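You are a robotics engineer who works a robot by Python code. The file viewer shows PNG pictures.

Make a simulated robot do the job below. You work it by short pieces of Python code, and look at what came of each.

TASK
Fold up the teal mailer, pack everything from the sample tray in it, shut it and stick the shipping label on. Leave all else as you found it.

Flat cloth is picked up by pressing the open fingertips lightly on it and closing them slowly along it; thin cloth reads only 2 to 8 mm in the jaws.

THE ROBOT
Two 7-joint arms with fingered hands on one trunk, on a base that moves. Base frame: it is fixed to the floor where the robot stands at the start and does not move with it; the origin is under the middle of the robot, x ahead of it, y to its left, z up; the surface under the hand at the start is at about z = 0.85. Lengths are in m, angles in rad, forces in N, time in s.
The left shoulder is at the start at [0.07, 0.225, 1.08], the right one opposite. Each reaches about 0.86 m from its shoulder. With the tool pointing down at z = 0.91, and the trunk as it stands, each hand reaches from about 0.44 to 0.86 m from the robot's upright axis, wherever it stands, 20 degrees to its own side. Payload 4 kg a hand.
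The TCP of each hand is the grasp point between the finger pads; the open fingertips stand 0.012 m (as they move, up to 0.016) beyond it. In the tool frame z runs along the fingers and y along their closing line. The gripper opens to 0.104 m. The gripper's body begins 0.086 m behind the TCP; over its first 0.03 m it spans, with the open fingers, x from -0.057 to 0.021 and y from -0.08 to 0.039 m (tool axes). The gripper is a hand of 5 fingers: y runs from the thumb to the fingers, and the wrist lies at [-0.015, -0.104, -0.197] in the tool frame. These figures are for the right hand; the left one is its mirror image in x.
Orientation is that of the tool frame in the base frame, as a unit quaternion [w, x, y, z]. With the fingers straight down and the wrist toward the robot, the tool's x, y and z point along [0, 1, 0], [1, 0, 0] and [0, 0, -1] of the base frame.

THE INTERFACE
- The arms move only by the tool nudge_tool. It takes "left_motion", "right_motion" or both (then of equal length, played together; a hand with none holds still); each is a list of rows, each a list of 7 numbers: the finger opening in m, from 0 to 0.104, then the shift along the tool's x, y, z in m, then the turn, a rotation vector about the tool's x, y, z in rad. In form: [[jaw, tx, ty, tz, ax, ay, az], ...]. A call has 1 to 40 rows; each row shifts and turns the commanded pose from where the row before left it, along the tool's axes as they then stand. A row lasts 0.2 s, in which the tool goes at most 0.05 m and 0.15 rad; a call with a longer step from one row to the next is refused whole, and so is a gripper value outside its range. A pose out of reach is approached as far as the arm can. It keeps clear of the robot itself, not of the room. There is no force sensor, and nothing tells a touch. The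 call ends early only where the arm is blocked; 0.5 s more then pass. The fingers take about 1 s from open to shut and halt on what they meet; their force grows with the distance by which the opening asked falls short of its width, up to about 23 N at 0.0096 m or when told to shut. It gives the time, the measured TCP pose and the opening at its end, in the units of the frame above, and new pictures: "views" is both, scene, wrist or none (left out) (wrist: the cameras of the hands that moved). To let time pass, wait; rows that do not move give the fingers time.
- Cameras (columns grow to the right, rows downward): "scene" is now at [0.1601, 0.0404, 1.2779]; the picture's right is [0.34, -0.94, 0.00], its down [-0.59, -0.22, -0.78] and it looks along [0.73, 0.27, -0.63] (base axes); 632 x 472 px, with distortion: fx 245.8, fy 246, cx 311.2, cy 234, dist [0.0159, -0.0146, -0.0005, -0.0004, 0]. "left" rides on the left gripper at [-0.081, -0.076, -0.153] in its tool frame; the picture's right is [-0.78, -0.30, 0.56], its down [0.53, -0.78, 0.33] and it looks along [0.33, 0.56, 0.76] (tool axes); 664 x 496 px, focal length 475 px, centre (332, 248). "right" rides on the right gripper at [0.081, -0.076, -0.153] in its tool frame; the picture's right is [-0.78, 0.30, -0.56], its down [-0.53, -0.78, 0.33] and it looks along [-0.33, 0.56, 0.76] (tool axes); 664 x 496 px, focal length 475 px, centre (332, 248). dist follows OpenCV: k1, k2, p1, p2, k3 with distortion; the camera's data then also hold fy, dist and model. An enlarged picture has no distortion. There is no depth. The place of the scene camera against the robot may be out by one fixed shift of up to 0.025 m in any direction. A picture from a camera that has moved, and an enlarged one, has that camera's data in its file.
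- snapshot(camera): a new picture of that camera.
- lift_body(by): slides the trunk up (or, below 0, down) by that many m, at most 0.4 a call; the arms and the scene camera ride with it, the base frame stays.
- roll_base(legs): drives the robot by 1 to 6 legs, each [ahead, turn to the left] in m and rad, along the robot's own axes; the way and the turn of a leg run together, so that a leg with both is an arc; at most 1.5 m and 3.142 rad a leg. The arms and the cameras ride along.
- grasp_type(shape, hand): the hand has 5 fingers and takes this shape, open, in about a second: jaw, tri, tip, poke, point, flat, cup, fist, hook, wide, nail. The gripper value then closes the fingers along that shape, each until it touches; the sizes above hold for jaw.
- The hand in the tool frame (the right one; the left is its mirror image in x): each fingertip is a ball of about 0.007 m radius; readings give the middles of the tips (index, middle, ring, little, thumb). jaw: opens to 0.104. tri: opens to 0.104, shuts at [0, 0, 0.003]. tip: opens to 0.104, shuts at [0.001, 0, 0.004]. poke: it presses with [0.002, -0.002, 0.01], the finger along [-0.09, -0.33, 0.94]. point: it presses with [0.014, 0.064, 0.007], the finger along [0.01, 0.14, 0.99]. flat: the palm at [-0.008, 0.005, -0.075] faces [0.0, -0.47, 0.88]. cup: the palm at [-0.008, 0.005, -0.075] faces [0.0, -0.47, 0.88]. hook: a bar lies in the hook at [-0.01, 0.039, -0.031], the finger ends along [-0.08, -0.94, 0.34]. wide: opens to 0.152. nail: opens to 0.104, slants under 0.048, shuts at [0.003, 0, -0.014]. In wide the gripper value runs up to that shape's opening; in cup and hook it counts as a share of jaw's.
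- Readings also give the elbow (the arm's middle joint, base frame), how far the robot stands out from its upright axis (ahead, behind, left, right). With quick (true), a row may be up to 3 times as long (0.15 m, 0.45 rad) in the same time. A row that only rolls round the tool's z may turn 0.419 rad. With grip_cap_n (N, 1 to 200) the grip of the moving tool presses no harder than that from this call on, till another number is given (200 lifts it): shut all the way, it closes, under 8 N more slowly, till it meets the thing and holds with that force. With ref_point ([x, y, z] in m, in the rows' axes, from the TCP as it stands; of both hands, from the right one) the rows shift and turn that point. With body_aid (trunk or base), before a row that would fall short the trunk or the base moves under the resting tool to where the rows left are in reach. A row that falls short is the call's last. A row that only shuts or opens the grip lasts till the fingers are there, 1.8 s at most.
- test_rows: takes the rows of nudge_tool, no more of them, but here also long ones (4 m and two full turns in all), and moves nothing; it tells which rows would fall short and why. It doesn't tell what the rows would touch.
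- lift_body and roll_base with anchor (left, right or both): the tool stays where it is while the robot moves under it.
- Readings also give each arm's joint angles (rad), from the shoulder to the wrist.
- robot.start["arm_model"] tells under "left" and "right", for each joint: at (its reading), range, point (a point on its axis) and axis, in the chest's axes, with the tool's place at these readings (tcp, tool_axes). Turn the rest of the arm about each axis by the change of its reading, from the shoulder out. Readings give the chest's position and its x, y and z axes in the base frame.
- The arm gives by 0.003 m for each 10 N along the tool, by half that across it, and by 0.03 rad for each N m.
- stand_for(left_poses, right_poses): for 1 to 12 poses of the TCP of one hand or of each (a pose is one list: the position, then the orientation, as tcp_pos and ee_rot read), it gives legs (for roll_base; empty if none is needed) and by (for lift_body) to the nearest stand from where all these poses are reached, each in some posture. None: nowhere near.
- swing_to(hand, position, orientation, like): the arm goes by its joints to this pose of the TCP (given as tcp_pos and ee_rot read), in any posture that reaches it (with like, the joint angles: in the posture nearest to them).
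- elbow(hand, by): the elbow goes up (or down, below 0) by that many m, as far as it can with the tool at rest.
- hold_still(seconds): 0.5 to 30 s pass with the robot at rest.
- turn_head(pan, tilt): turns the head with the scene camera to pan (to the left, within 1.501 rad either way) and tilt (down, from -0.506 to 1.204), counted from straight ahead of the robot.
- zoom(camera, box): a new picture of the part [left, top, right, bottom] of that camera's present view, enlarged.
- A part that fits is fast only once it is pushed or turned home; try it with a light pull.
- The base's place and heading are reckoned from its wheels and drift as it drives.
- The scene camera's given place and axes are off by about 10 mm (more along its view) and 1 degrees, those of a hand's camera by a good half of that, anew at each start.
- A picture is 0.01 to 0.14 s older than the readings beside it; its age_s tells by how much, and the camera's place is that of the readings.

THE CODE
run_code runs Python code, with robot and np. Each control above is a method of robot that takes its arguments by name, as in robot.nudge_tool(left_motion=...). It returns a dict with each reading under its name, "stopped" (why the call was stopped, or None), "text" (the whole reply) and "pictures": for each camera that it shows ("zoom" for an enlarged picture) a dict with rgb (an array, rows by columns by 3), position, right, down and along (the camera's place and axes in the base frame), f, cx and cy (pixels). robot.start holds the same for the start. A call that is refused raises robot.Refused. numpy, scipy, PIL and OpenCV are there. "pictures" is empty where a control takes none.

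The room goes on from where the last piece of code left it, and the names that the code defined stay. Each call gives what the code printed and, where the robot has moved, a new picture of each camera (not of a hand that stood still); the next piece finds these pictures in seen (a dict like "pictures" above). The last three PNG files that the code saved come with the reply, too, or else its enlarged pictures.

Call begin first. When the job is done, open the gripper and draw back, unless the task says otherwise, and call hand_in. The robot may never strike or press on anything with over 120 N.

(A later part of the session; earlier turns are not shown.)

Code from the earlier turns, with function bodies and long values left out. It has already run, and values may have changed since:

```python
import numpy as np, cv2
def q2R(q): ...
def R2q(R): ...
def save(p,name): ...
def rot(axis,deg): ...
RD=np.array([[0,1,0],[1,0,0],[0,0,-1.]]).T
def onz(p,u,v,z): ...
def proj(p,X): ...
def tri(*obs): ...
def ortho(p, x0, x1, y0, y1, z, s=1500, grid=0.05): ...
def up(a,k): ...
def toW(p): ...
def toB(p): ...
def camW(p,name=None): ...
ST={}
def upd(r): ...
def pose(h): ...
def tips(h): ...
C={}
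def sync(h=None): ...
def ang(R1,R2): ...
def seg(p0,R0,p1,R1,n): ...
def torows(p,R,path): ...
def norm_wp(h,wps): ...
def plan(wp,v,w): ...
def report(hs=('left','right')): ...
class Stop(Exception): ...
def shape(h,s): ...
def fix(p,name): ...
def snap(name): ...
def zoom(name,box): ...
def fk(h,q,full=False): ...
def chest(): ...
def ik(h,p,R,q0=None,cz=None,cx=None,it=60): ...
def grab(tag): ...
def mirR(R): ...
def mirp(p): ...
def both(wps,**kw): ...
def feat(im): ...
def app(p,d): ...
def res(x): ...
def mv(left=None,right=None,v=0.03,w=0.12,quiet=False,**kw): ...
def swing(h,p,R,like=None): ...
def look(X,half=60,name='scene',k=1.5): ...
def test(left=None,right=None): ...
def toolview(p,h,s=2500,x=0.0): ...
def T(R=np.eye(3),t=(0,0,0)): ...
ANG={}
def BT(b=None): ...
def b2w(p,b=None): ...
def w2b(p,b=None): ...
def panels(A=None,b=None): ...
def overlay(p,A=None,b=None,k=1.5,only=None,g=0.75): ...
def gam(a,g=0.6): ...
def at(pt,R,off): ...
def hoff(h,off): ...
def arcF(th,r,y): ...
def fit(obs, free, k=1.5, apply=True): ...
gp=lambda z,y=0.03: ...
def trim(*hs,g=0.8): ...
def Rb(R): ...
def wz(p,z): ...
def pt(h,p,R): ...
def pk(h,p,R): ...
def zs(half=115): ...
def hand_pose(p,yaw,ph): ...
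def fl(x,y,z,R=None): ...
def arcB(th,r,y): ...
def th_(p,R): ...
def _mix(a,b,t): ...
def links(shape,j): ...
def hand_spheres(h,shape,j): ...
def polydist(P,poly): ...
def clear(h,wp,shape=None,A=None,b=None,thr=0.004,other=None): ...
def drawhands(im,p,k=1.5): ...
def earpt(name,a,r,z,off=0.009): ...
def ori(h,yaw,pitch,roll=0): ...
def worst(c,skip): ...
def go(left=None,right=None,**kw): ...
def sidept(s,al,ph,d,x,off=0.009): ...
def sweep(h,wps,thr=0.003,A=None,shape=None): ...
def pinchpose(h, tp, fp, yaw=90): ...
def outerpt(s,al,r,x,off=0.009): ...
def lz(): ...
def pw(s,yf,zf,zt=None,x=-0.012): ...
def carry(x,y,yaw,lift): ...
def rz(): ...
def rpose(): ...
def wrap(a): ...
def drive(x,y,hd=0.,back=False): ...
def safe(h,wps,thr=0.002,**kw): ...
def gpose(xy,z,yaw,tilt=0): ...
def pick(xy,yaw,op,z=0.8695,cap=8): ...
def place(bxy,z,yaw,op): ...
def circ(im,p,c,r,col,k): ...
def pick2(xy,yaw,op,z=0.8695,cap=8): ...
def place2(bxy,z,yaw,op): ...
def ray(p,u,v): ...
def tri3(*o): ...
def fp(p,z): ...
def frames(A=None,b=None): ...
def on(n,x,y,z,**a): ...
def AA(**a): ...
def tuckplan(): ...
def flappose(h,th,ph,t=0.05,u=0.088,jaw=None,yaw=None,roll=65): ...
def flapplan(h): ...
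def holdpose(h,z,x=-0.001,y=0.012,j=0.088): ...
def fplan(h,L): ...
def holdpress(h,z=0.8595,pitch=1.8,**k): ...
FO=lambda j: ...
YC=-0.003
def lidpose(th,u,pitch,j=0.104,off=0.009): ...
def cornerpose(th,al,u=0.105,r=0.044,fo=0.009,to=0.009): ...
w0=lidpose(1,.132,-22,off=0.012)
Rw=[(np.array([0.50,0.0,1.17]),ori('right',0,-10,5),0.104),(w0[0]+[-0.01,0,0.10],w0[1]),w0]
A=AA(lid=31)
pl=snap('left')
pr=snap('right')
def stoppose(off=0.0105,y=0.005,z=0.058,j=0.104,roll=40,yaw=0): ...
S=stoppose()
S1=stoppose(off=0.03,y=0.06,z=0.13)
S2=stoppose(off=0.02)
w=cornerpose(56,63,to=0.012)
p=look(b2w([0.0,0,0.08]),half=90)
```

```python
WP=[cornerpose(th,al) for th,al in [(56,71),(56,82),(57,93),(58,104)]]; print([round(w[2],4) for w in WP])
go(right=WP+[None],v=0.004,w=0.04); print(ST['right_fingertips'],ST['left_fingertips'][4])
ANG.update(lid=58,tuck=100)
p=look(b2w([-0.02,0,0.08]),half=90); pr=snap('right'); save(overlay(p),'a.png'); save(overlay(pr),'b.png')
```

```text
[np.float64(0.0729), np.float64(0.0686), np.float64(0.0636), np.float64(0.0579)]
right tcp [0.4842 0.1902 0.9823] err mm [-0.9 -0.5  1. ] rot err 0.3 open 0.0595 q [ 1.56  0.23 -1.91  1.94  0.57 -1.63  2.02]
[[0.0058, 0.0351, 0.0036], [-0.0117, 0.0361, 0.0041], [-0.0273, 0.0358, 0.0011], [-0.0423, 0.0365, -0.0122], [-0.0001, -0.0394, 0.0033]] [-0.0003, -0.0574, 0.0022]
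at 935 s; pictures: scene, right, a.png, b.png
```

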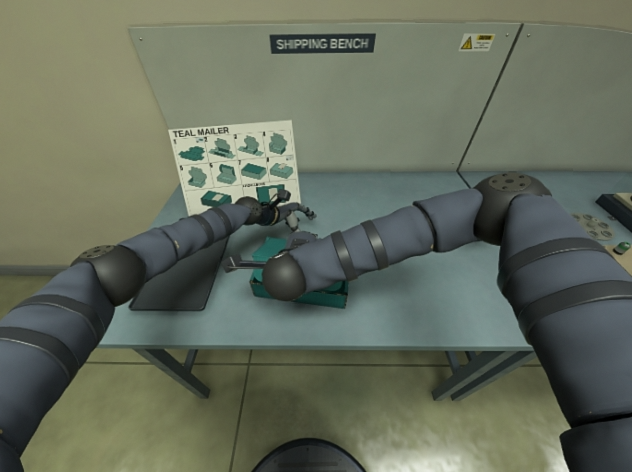

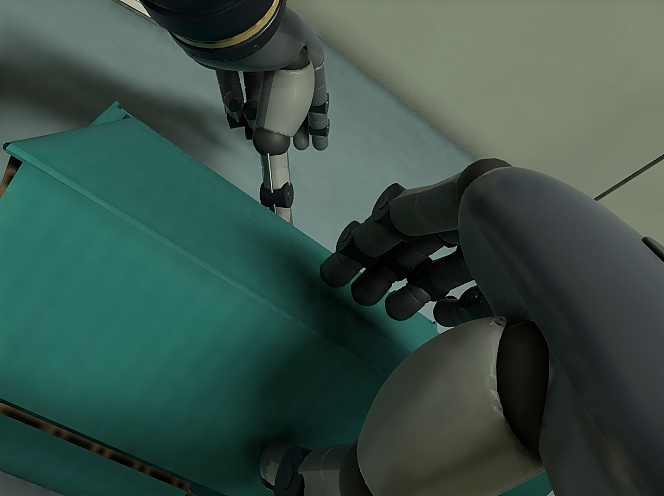

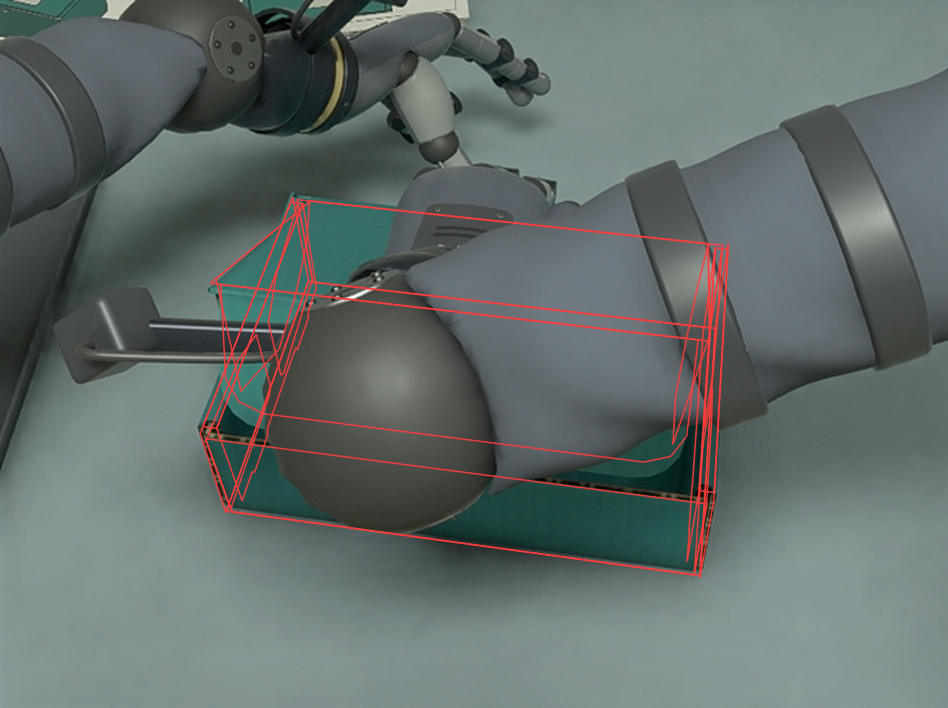

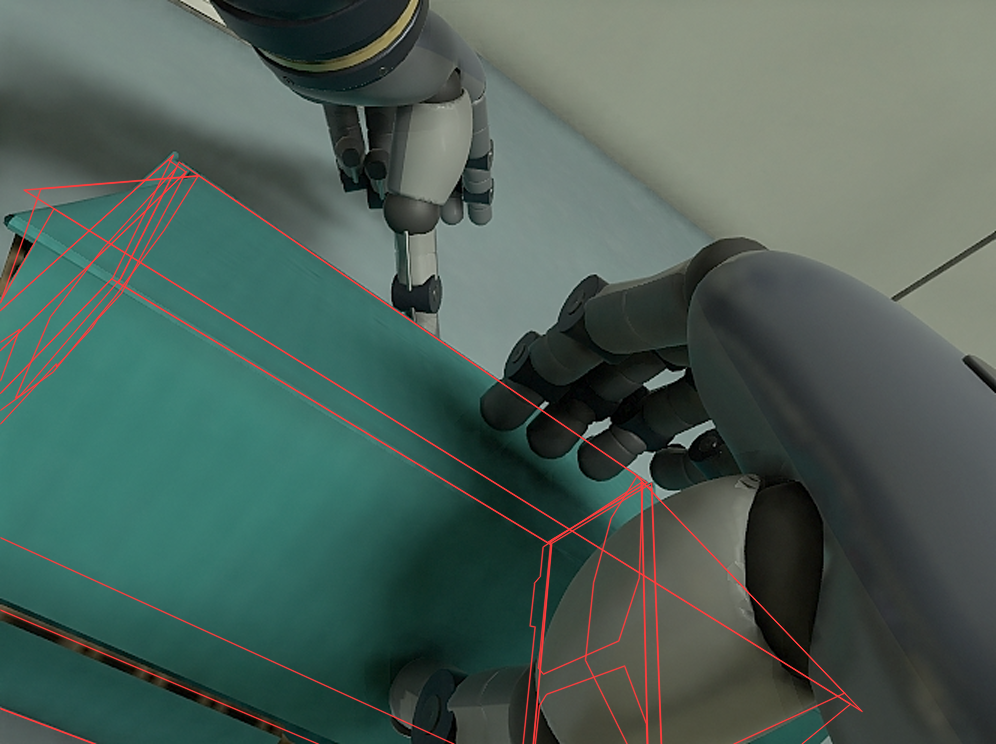

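```python
pR=look(b2w([-0.075,-0.095,0.08]),half=24); pL=look(b2w([-0.075,0.1,0.09]),half=24); pz=zoom('right',[0,330,220,495])
save(np.hstack([gam(pL['rgb'],.55),gam(pR['rgb'],.55)]),'a.png'); save(gam(pz['rgb'],.55),'b.png')
ANG.update(lid=61,tuck=97)
save(np.hstack([overlay(pL,k=1,only=['tuck','F','lid']),overlay(pR,k=1,only=['tuck','F','lid'])]),'c.png')
```

```text
at 938 s; pictures: a.png, b.png, c.png
```

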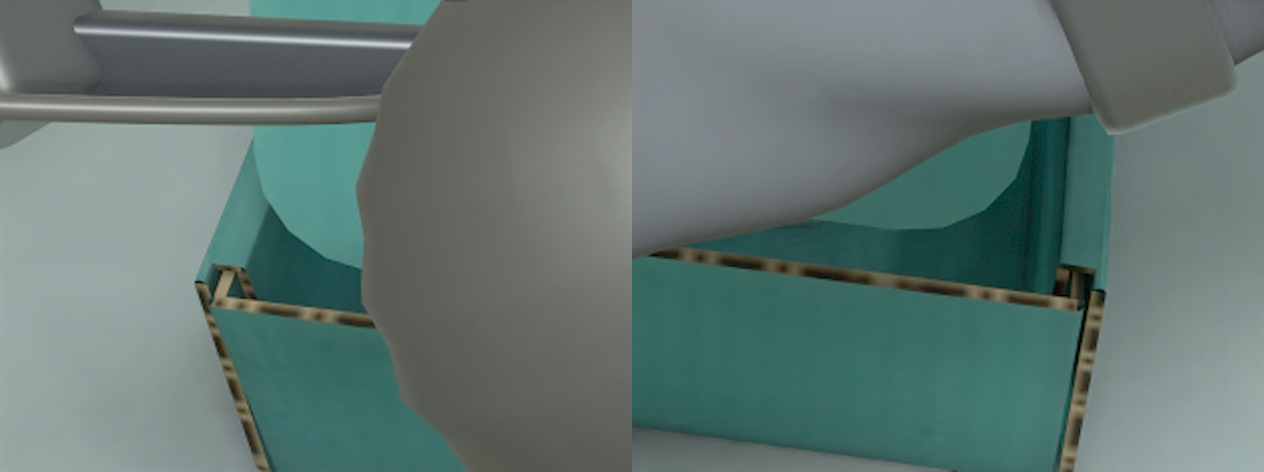

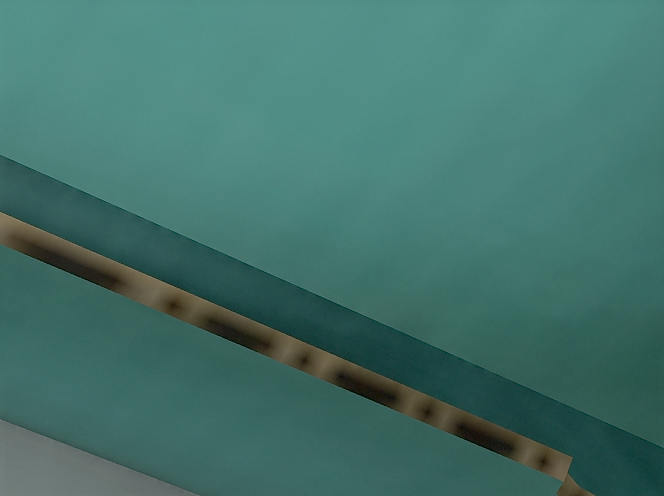

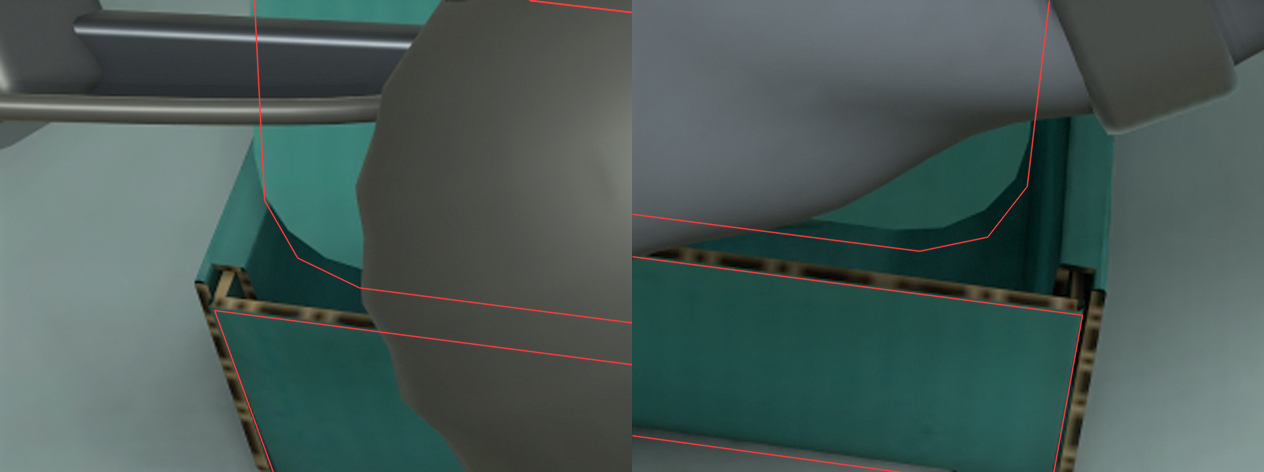

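```python
def line2(p,u,v):
    c,d=ray(p,u,v); c2=w2b(c); d2=w2b(c+d)-c2; return c2[[0,2]],d2[[0,2]]
def isect(a,b):
    t=np.linalg.solve(np.stack([a[1],-b[1]],1),b[0]-a[0]); return a[0]+t[0]*a[1]
E=isect(line2(pR,890-632,228),line2(pz,300,284)); Wi=isect(line2(pR,890-632,275),line2(pz,300,340))
print('tuck edge',E,'wall inner top',Wi,E-Wi,[np.degrees(np.arctan2(*line2(*a)[1][::-1])) for a in [(pR,258,228),(pz,300,284)]])
print(w2b(tips('right')[4]))
```

```text
tuck edge [-0.0864  0.0983] wall inner top [-0.0839  0.0788] [-0.0025  0.0195] [np.float64(-57.3076328031676), np.float64(-67.78882664557295)]
[-0.0791 -0.0012  0.1162]
at 938 s; pictures: none, as the robot has not moved
```

```python
from scipy.optimize import brentq
def cp2(th,al,j,r=0.041):
    u=brentq(lambda u:cornerpose(th,al,u=u,r=r)[2]-j,0.07,0.14); w=cornerpose(th,al,u=u,r=r); return (w[0],w[1],j)
WP=[cp2(60,110,0.054),cp2(63,111,0.054),cp2(66,111,0.054)]
for w in WP: print(w2b(w[0]+w[1]@[0,-0.0345,0.003]),w2b(w[0]+w[1]@FO(0.054)))
go(right=WP[:1]+[None],v=0.003,w=0.03,quiet=True); print(w2b(tips('right')[4]))
go(right=WP[1:],v=0.003,w=0.03); print(w2b(tips('right')[4]))
ANG.update(lid=66,tuck=104)
pr=snap('right'); pR=look(b2w([-0.075,-0.095,0.08]),half=24); pL=look(b2w([-0.075,0.1,0.09]),half=24)
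save(np.hstack([gam(pL['rgb'],.55),gam(pR['rgb'],.55)]),'a.png'); save(overlay(pr,only=['tuck','F','lid']),'b.png')
```

```text
[-0.0721 -0.0005  0.1119] [-0.0061 -0.003   0.132 ]
[-0.0732 -0.0005  0.1037] [-0.0083 -0.003   0.127 ]
[-0.0746 -0.0005  0.0956] [-0.011  -0.003   0.1224]
[-0.0754 -0.0019  0.112 ]
right tcp [0.4818 0.1903 0.9649] err mm [-0.5 -0.8  0.8] rot err 0.4 open 0.0532 q [ 1.51  0.18 -1.99  1.94  0.41 -1.71  2.11]
[-0.0756 -0.0016  0.0978]
at 943 s; pictures: scene, right, a.png, b.png
```

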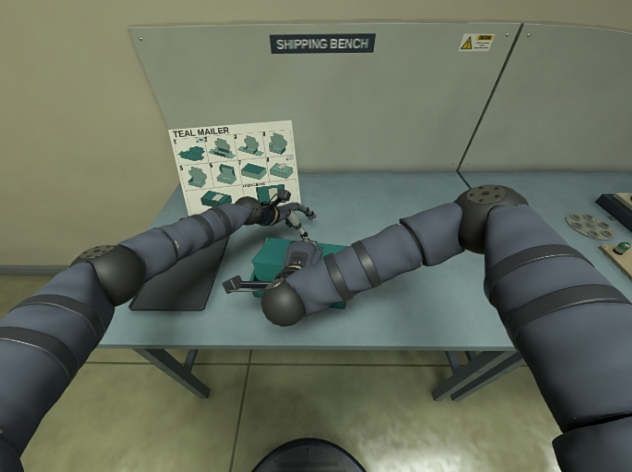

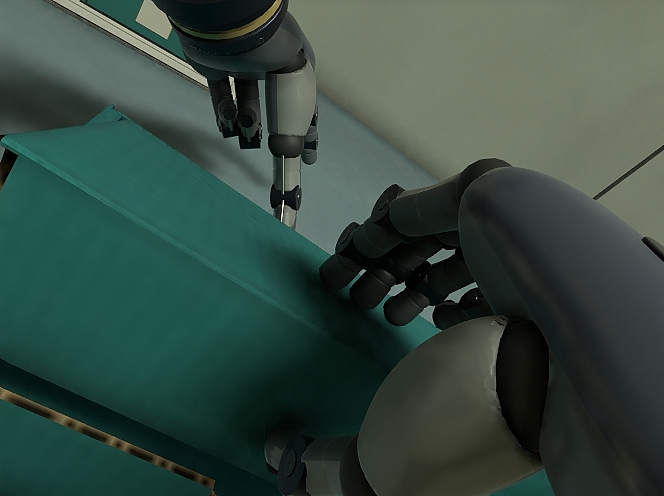

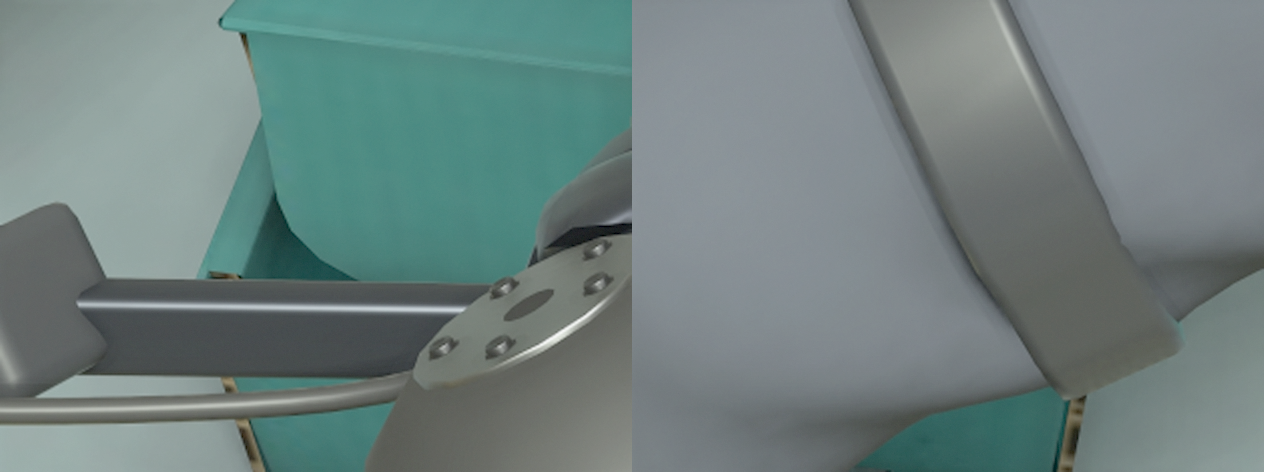

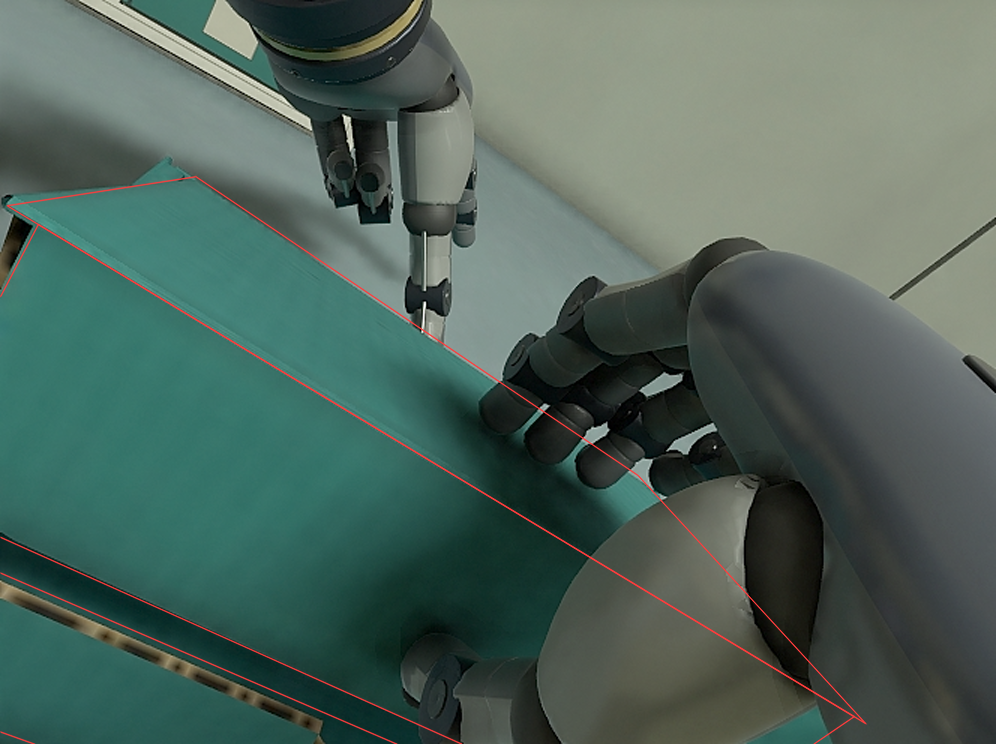

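```python
go(right=[cp2(69,108,0.054,r=0.040),cp2(72,105,0.054,r=0.039)],v=0.003,w=0.03); print(w2b(tips('right')[4]))
a=snap('right')
# fingers stay on the lid, the thumb backs off and rises as the hand levels
Fp=C['right'][0]+C['right'][1]@FO(0.054); print(w2b(Fp))
Fp=on('lid',0.108,YC,-0.009,lid=73)
WP=[(at(Fp,ori('right',0,pi_),FO(j)),ori('right',0,pi_),j) for pi_,j in [(22,0.058),(18,0.063),(10,0.068),(0,0.068)]]
for w in WP: print(w2b(w[0]+w[1]@[0,-0.0075-w[2]/2,0.003]))
go(right=WP,v=0.003,w=0.04)
ANG.update(lid=73,tuck=96)
pr=snap('right'); p=look(b2w([-0.02,0,0.08]),half=90)
save(gam(np.hstack([a['rgb'],pr['rgb']]),.6),'a.png'); save(overlay(p,only=['tuck','F','lid','base']),'b.png')
```

```text
right tcp [0.4745 0.1912 0.9528] err mm [-0.9 -0.9 -0.2] rot err 0.2 open 0.0542 q [ 1.47  0.14 -2.06  1.93  0.32 -1.78  2.17]
[-0.0815 -0.0012  0.0823]
[-0.0188 -0.003   0.1136]
[-0.0894 -0.0005  0.0859]
[-0.0959 -0.0005  0.0891]
[-0.1033 -0.0005  0.0989]
[-0.1044 -0.0005  0.1133]
right tcp [0.4634 0.1922 0.9697] err mm [-0.3 -1.8  1.4] rot err 0.4 open 0.0673 q [ 1.51  0.27 -1.79  1.88  0.81 -1.54  1.88]
at 950 s; pictures: scene, right, a.png, b.png
```

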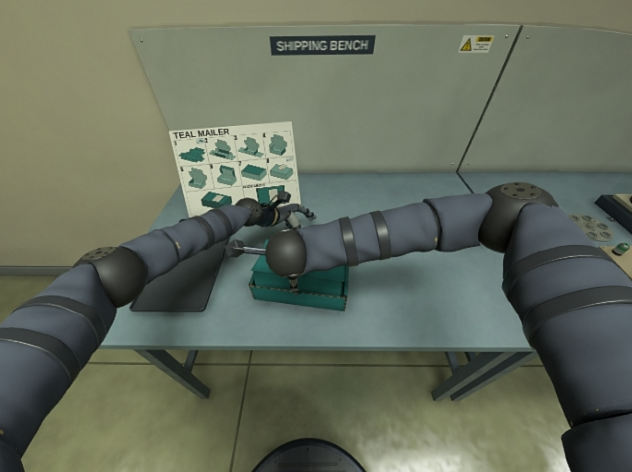

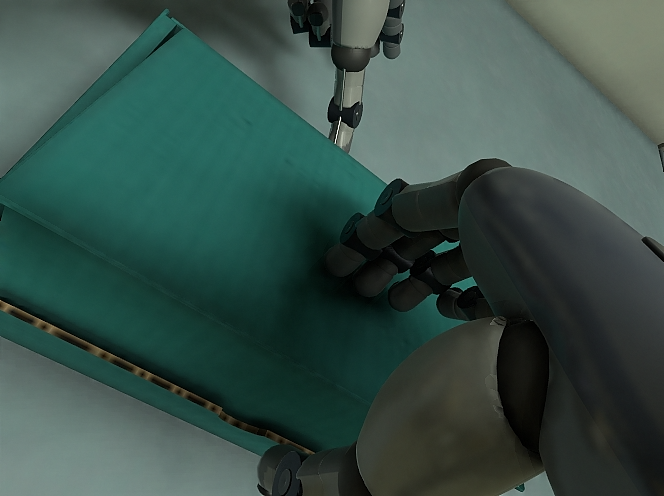

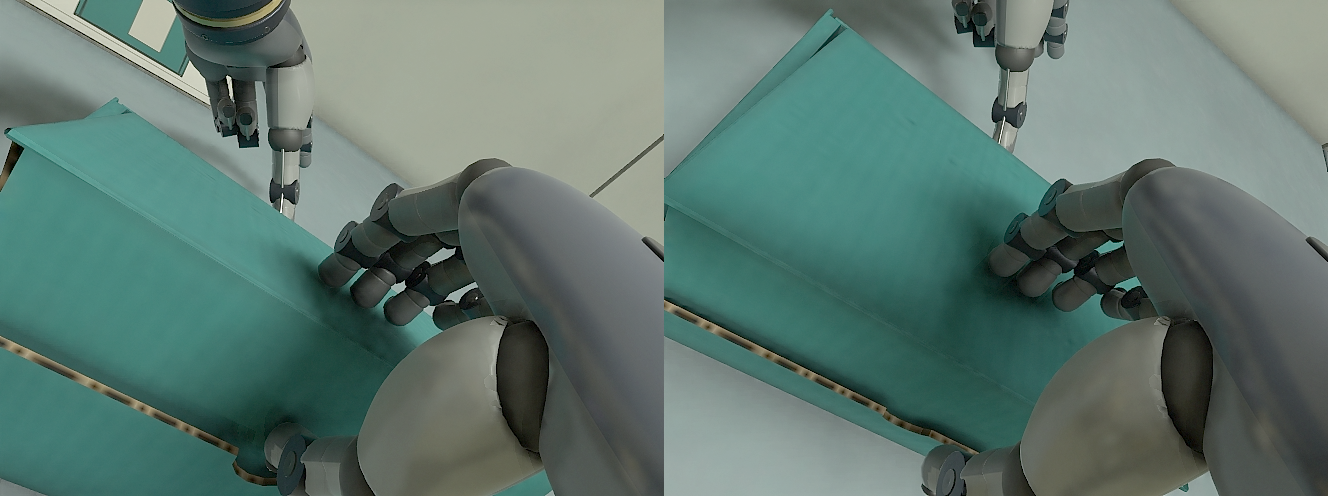

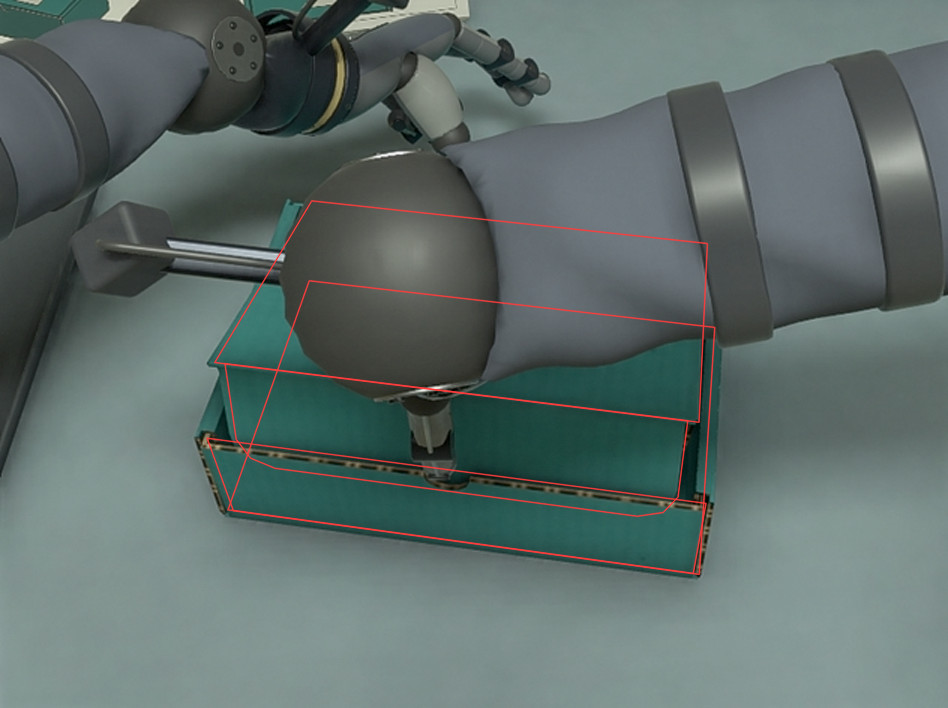

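```python
R0=ori('right',0,0)
WP=[(at(on('lid',0.108,YC,-0.009,lid=th),R0,FO(0.068)),R0,0.068) for th in (78,83,87,90.5)]
go(right=WP,v=0.003); print(ST['right_fingertips'][:2],[w2b(t) for t in tips('right')[:2]])
ANG.update(lid=90,tuck=89)
pr=snap('right'); p=look(b2w([-0.02,0,0.06]),half=90)
save(overlay(pr,only=['F','lid','PL','PR']),'a.png'); save(overlay(p,only=['F','lid','base']),'b.png')
```

```text
right tcp [0.456  0.1923 0.935 ] err mm [-0.6 -2.8 -1.1] rot err 0.5 open 0.0672 q [ 1.45  0.26 -1.84  1.86  0.73 -1.52  1.92]
[[0.0056, 0.0407, 0.0038], [-0.0107, 0.0412, 0.0026]] [array([-0.0296,  0.0023,  0.0795]), array([-0.0291, -0.014 ,  0.0807])]
at 953 s; pictures: scene, right, a.png, b.png
```

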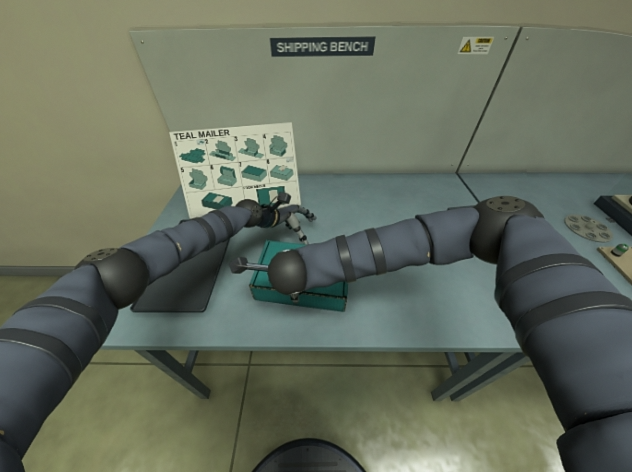

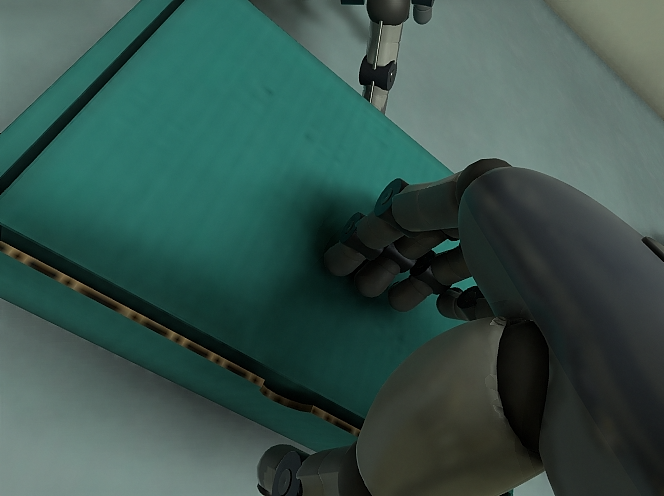

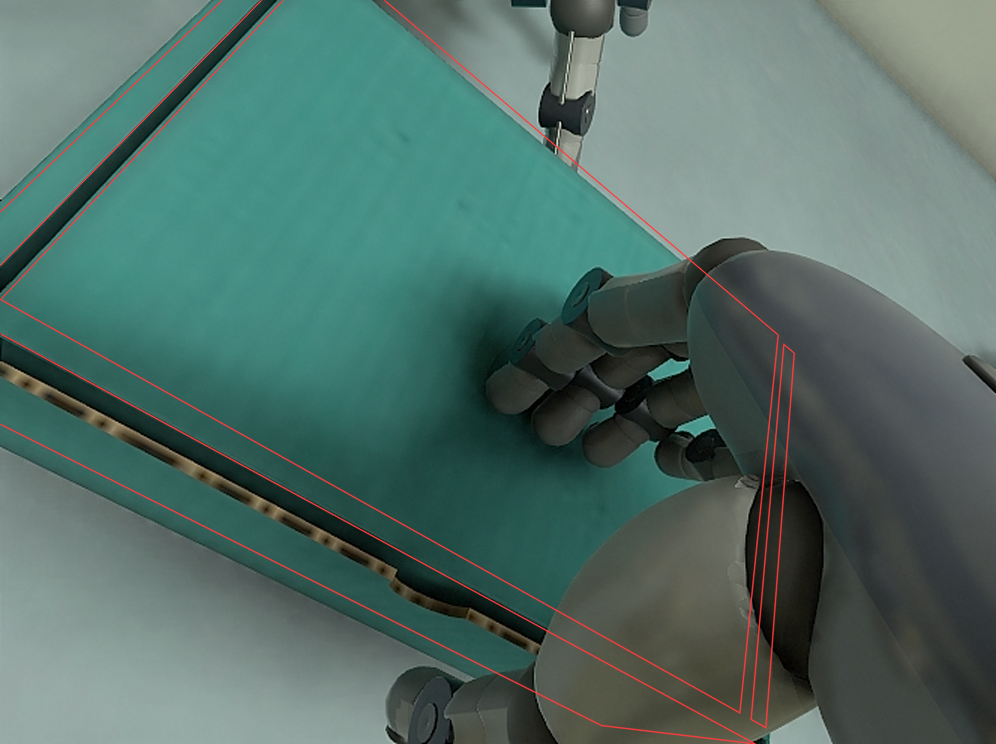

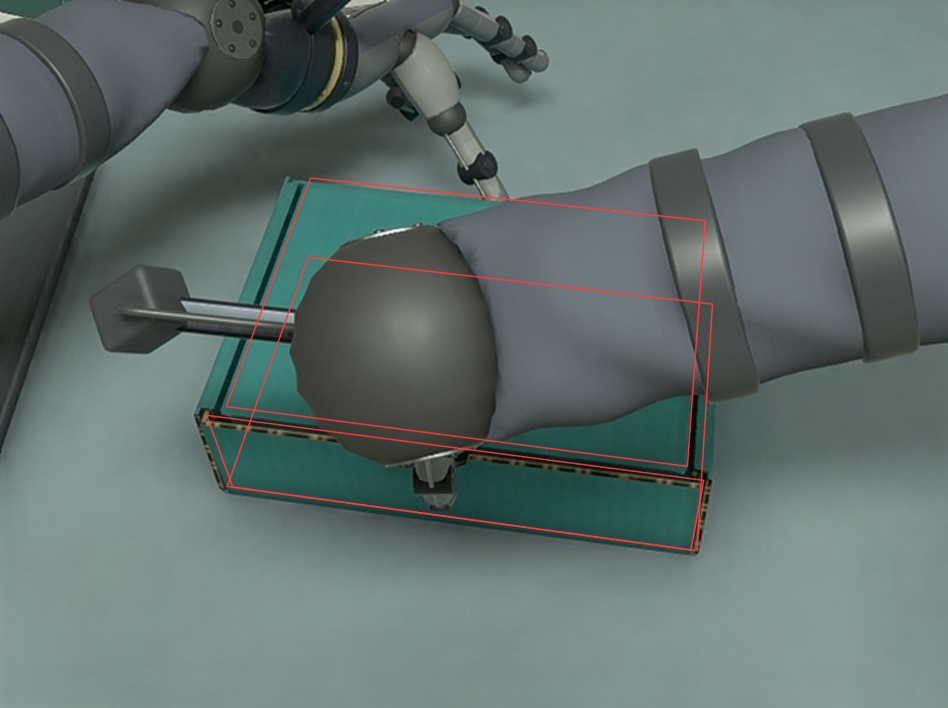

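```python
pc=C['right'][0].copy()
go(right=[(pc-[0,0,0.003],None),None],v=0.002); print([w2b(t) for t in tips('right')[:2]])
go(right=[(pc+[0,0,0.02],None)],v=0.003,quiet=True)
S1=stoppose(off=0.03,y=0.06,z=0.13)
go(right=[(pc+[0,0,0.06],None),(np.array([0.47,-0.07,1.08]),ori('right',20,0,15))],left=[stoppose(off=0.02),S1],quiet=True)
go(left=[(np.array([0.52,0.46,1.06]),ori('left',0,0,40))],quiet=True)
p=look(b2w([0,0,0.05]),half=85); save(gam(up(p['rgb'],1.5),.7),'a.png'); save(gam(np.hstack([snap('left')['rgb'],snap('right')['rgb']]),.7),'b.png')
```

```text
right tcp [0.4564 0.192  0.9346] err mm [-0.3 -3.1  1.5] rot err 0.5 open 0.0672 q [ 1.44  0.26 -1.84  1.86  0.73 -1.51  1.92]
[array([-0.0292,  0.0021,  0.0791]), array([-0.0285, -0.0146,  0.078 ])]
at 962 s; pictures: scene, right, left, a.png, b.png
```

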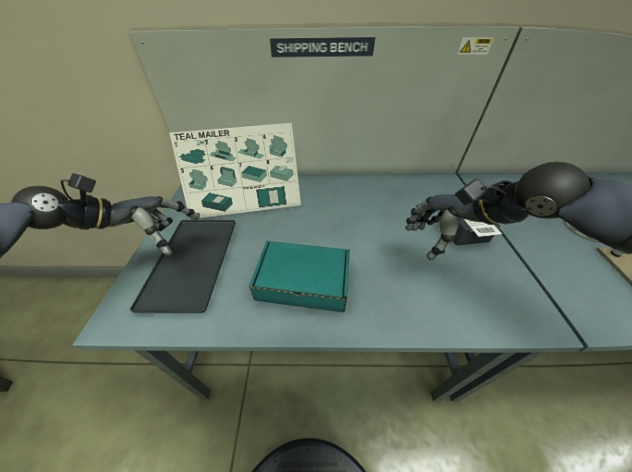

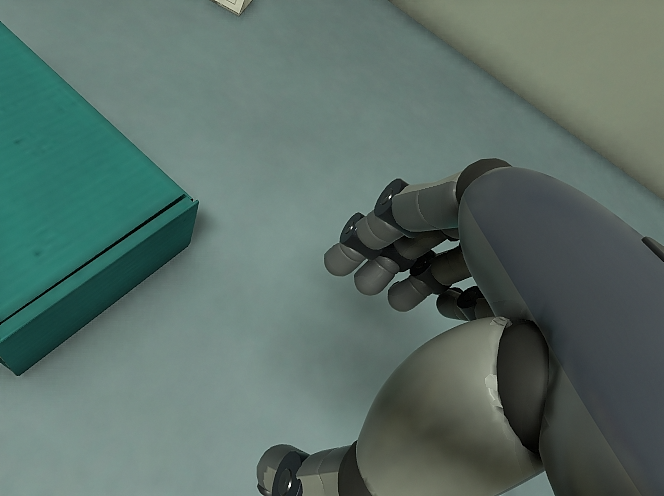

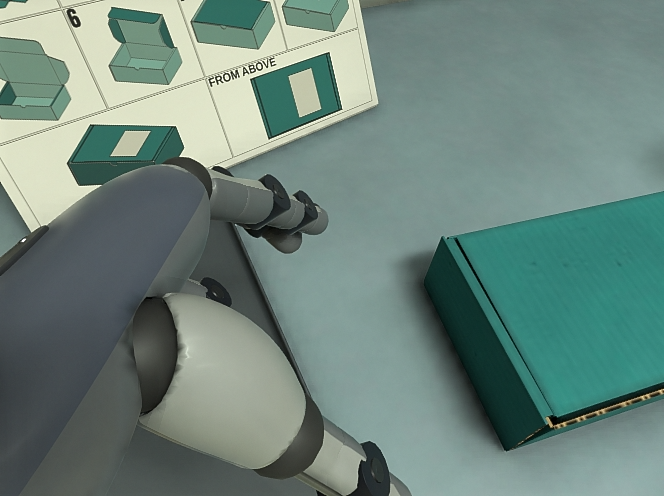

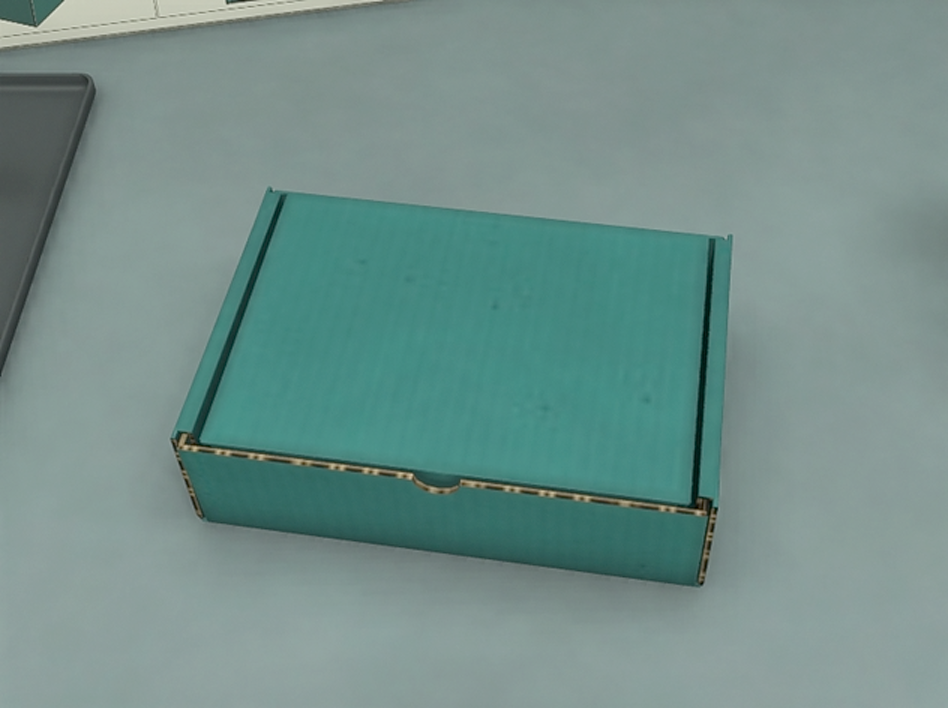

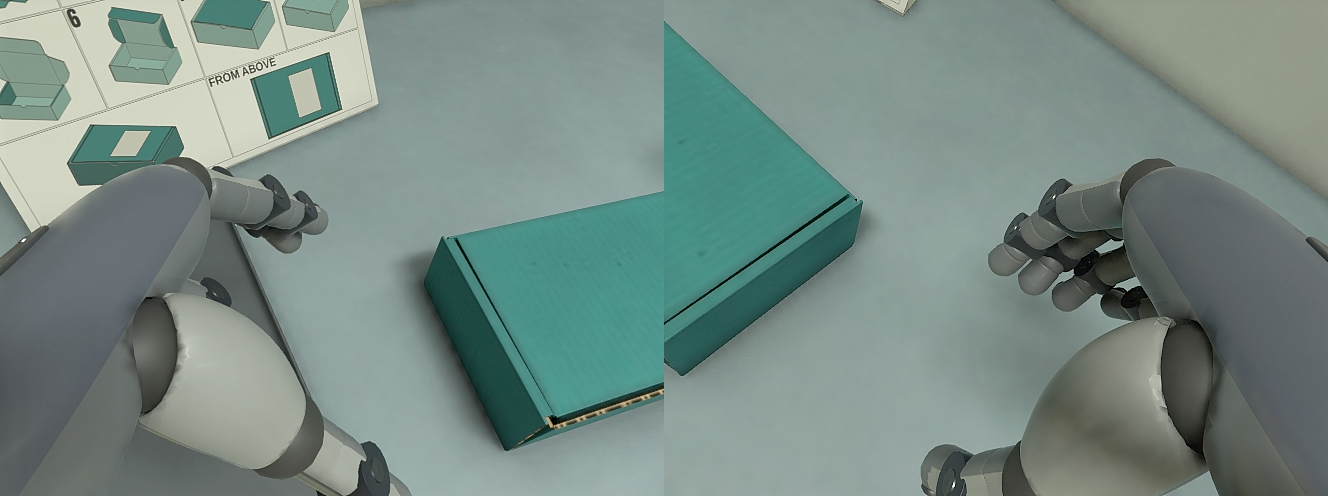

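```python
go(right=[(np.array([0.42,-0.10,1.12]),ori('right',0,0,0))],quiet=True)
upd(robot.hold_still(seconds=20))
p=look(b2w([0,0,0.05]),half=85); save(gam(up(p['rgb'],1.5),.7),'a.png')
z=look([0.72,-0.37,0.91],half=45); save(gam(up(z['rgb'],1.5),.7),'b.png')
```

```text
at 984 s; pictures: scene, right, a.png, b.png
```

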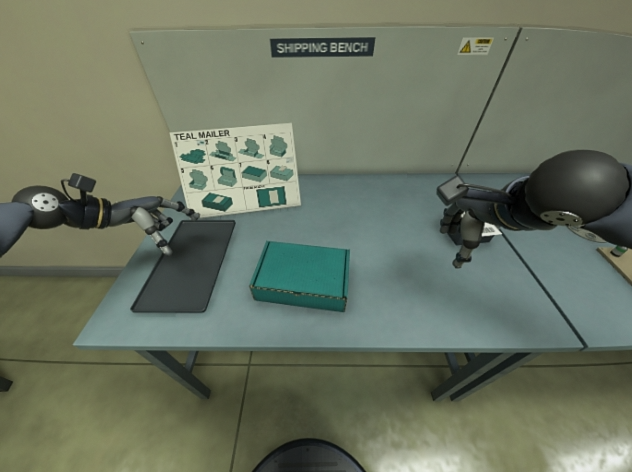

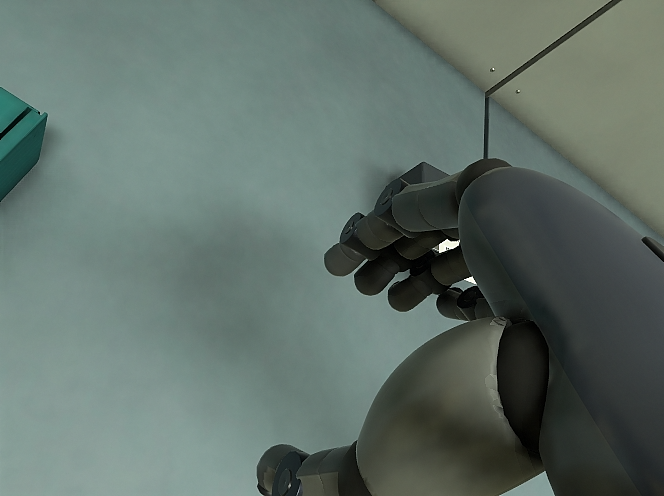

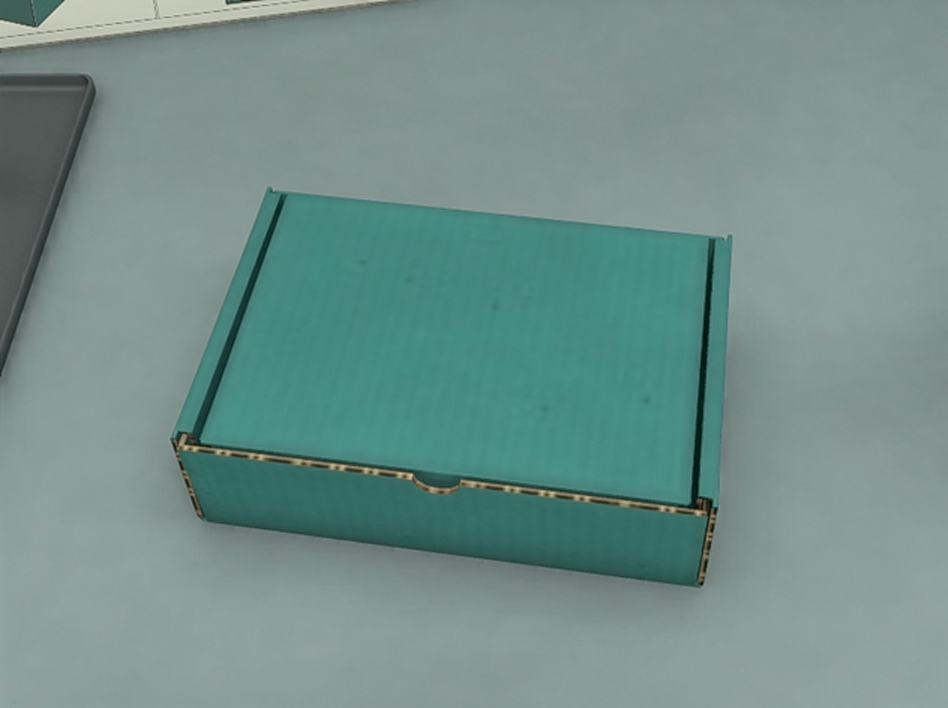

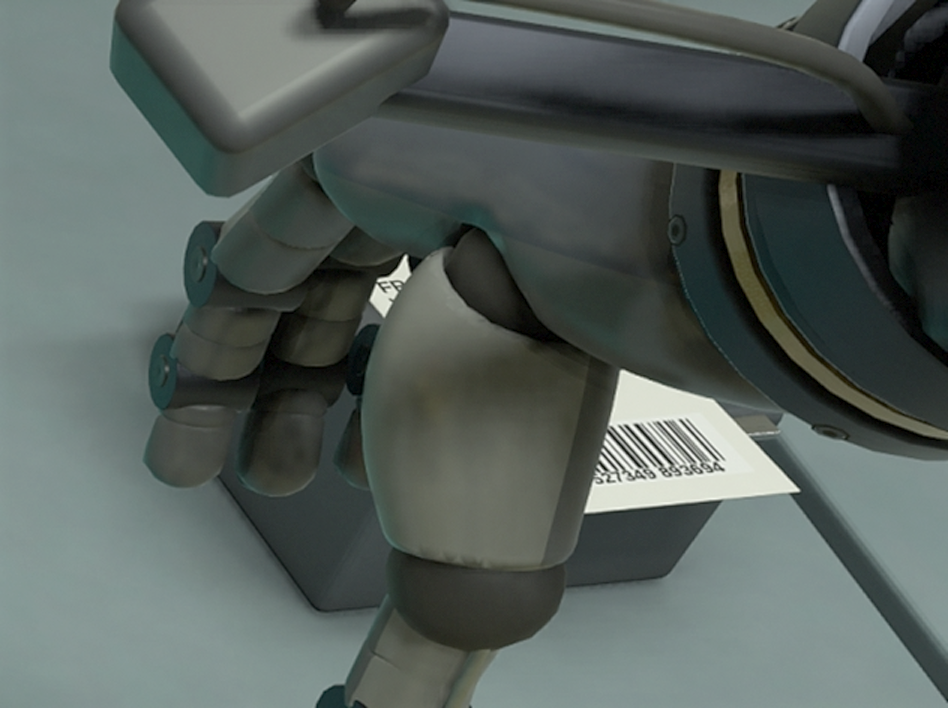

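```python
fit([(p,'base',3,203,519),(p,'base',0,700,585),(p,'F',1,180,447),(p,'F',2,707,512),(p,'lid',0,710,238),(p,'lid',3,288,194),(p,'lid',2,202,441),(p,'lid',1,692,503)],['x','y','yaw','lid','F'])
go(left=[(np.array([0.44,0.46,1.15]),ori('left',9,0,15))],right=[(np.array([0.42,-0.15,1.17]),rot('z',0)@RD)],quiet=True)
drive(-0.02,-0.10,0.0)
report(); print(chest()[0])
z=look([0.72,-0.37,0.91],half=45); save(gam(up(z['rgb'],1.5),.7),'b.png')
```

```text
{'x': 522.8, 'y': 185.9, 'yaw': -8.5, 'lid': 91.4, 'F': 87.7} res [-1.  2.  1.  2.  0. -1.  1.  1. -2. -2.  1. -1.  1.  0. -2. -1.]
None (np.float64(-0.009530349457173954), np.float64(-0.10079534929362637), 0.01899999999999999)
left tcp [0.4663 0.1783 1.1517] err mm [0. 0. 0.] rot err 0.0 open 0.0996 q [ 1.59  1.36 -1.33  2.04  1.66 -1.11  0.47]
right tcp [ 0.4472 -0.4318  1.1689] err mm [0. 0. 0.] rot err 0.0 open 0.0675 q [ 1.88  1.46 -1.51  2.22  1.36 -1.38  0.79]
[-0.0119 -0.1025  1.2622]
at 995 s; pictures: scene, right, left, b.png
```

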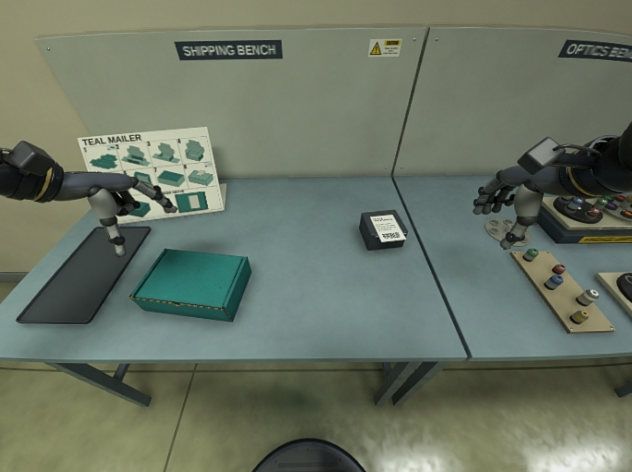

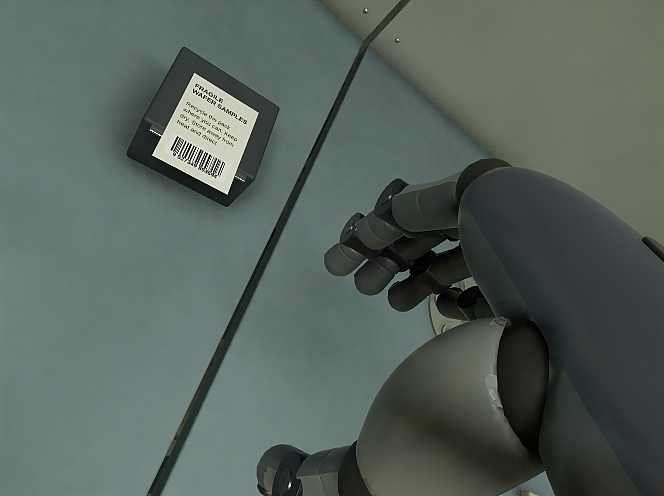

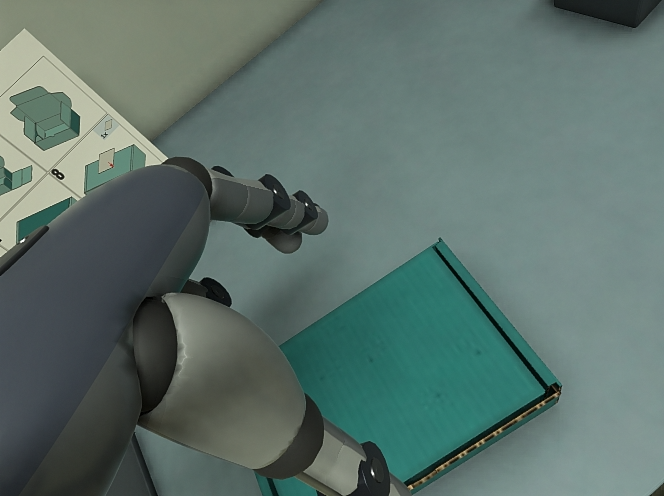

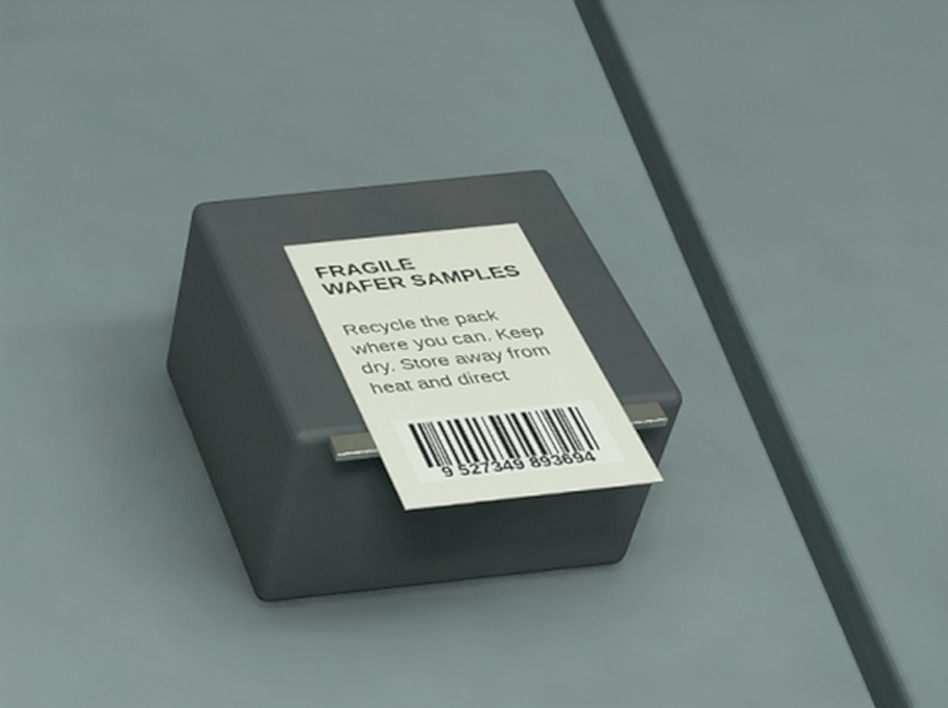

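```python
XL=np.array([0.70,-0.37,0.92])
r1=look(XL,half=110,name='right')
go(right=[(np.array([0.56,-0.36,1.02]),rot('z',-35)@rot('y',-20)@RD)],quiet=True)
r2=look(XL,half=150,name='right')
print(r1['position'],r2['position'],z['position'])
save(gam(np.hstack([r1['rgb'],r2['rgb']]),.7),'a.png')
```

```text
[ 0.3796 -0.3561  1.3189] [ 0.5117 -0.2299  1.1386] [ 0.1342 -0.1224  1.464 ]
at 996 s; pictures: scene, right, a.png
```

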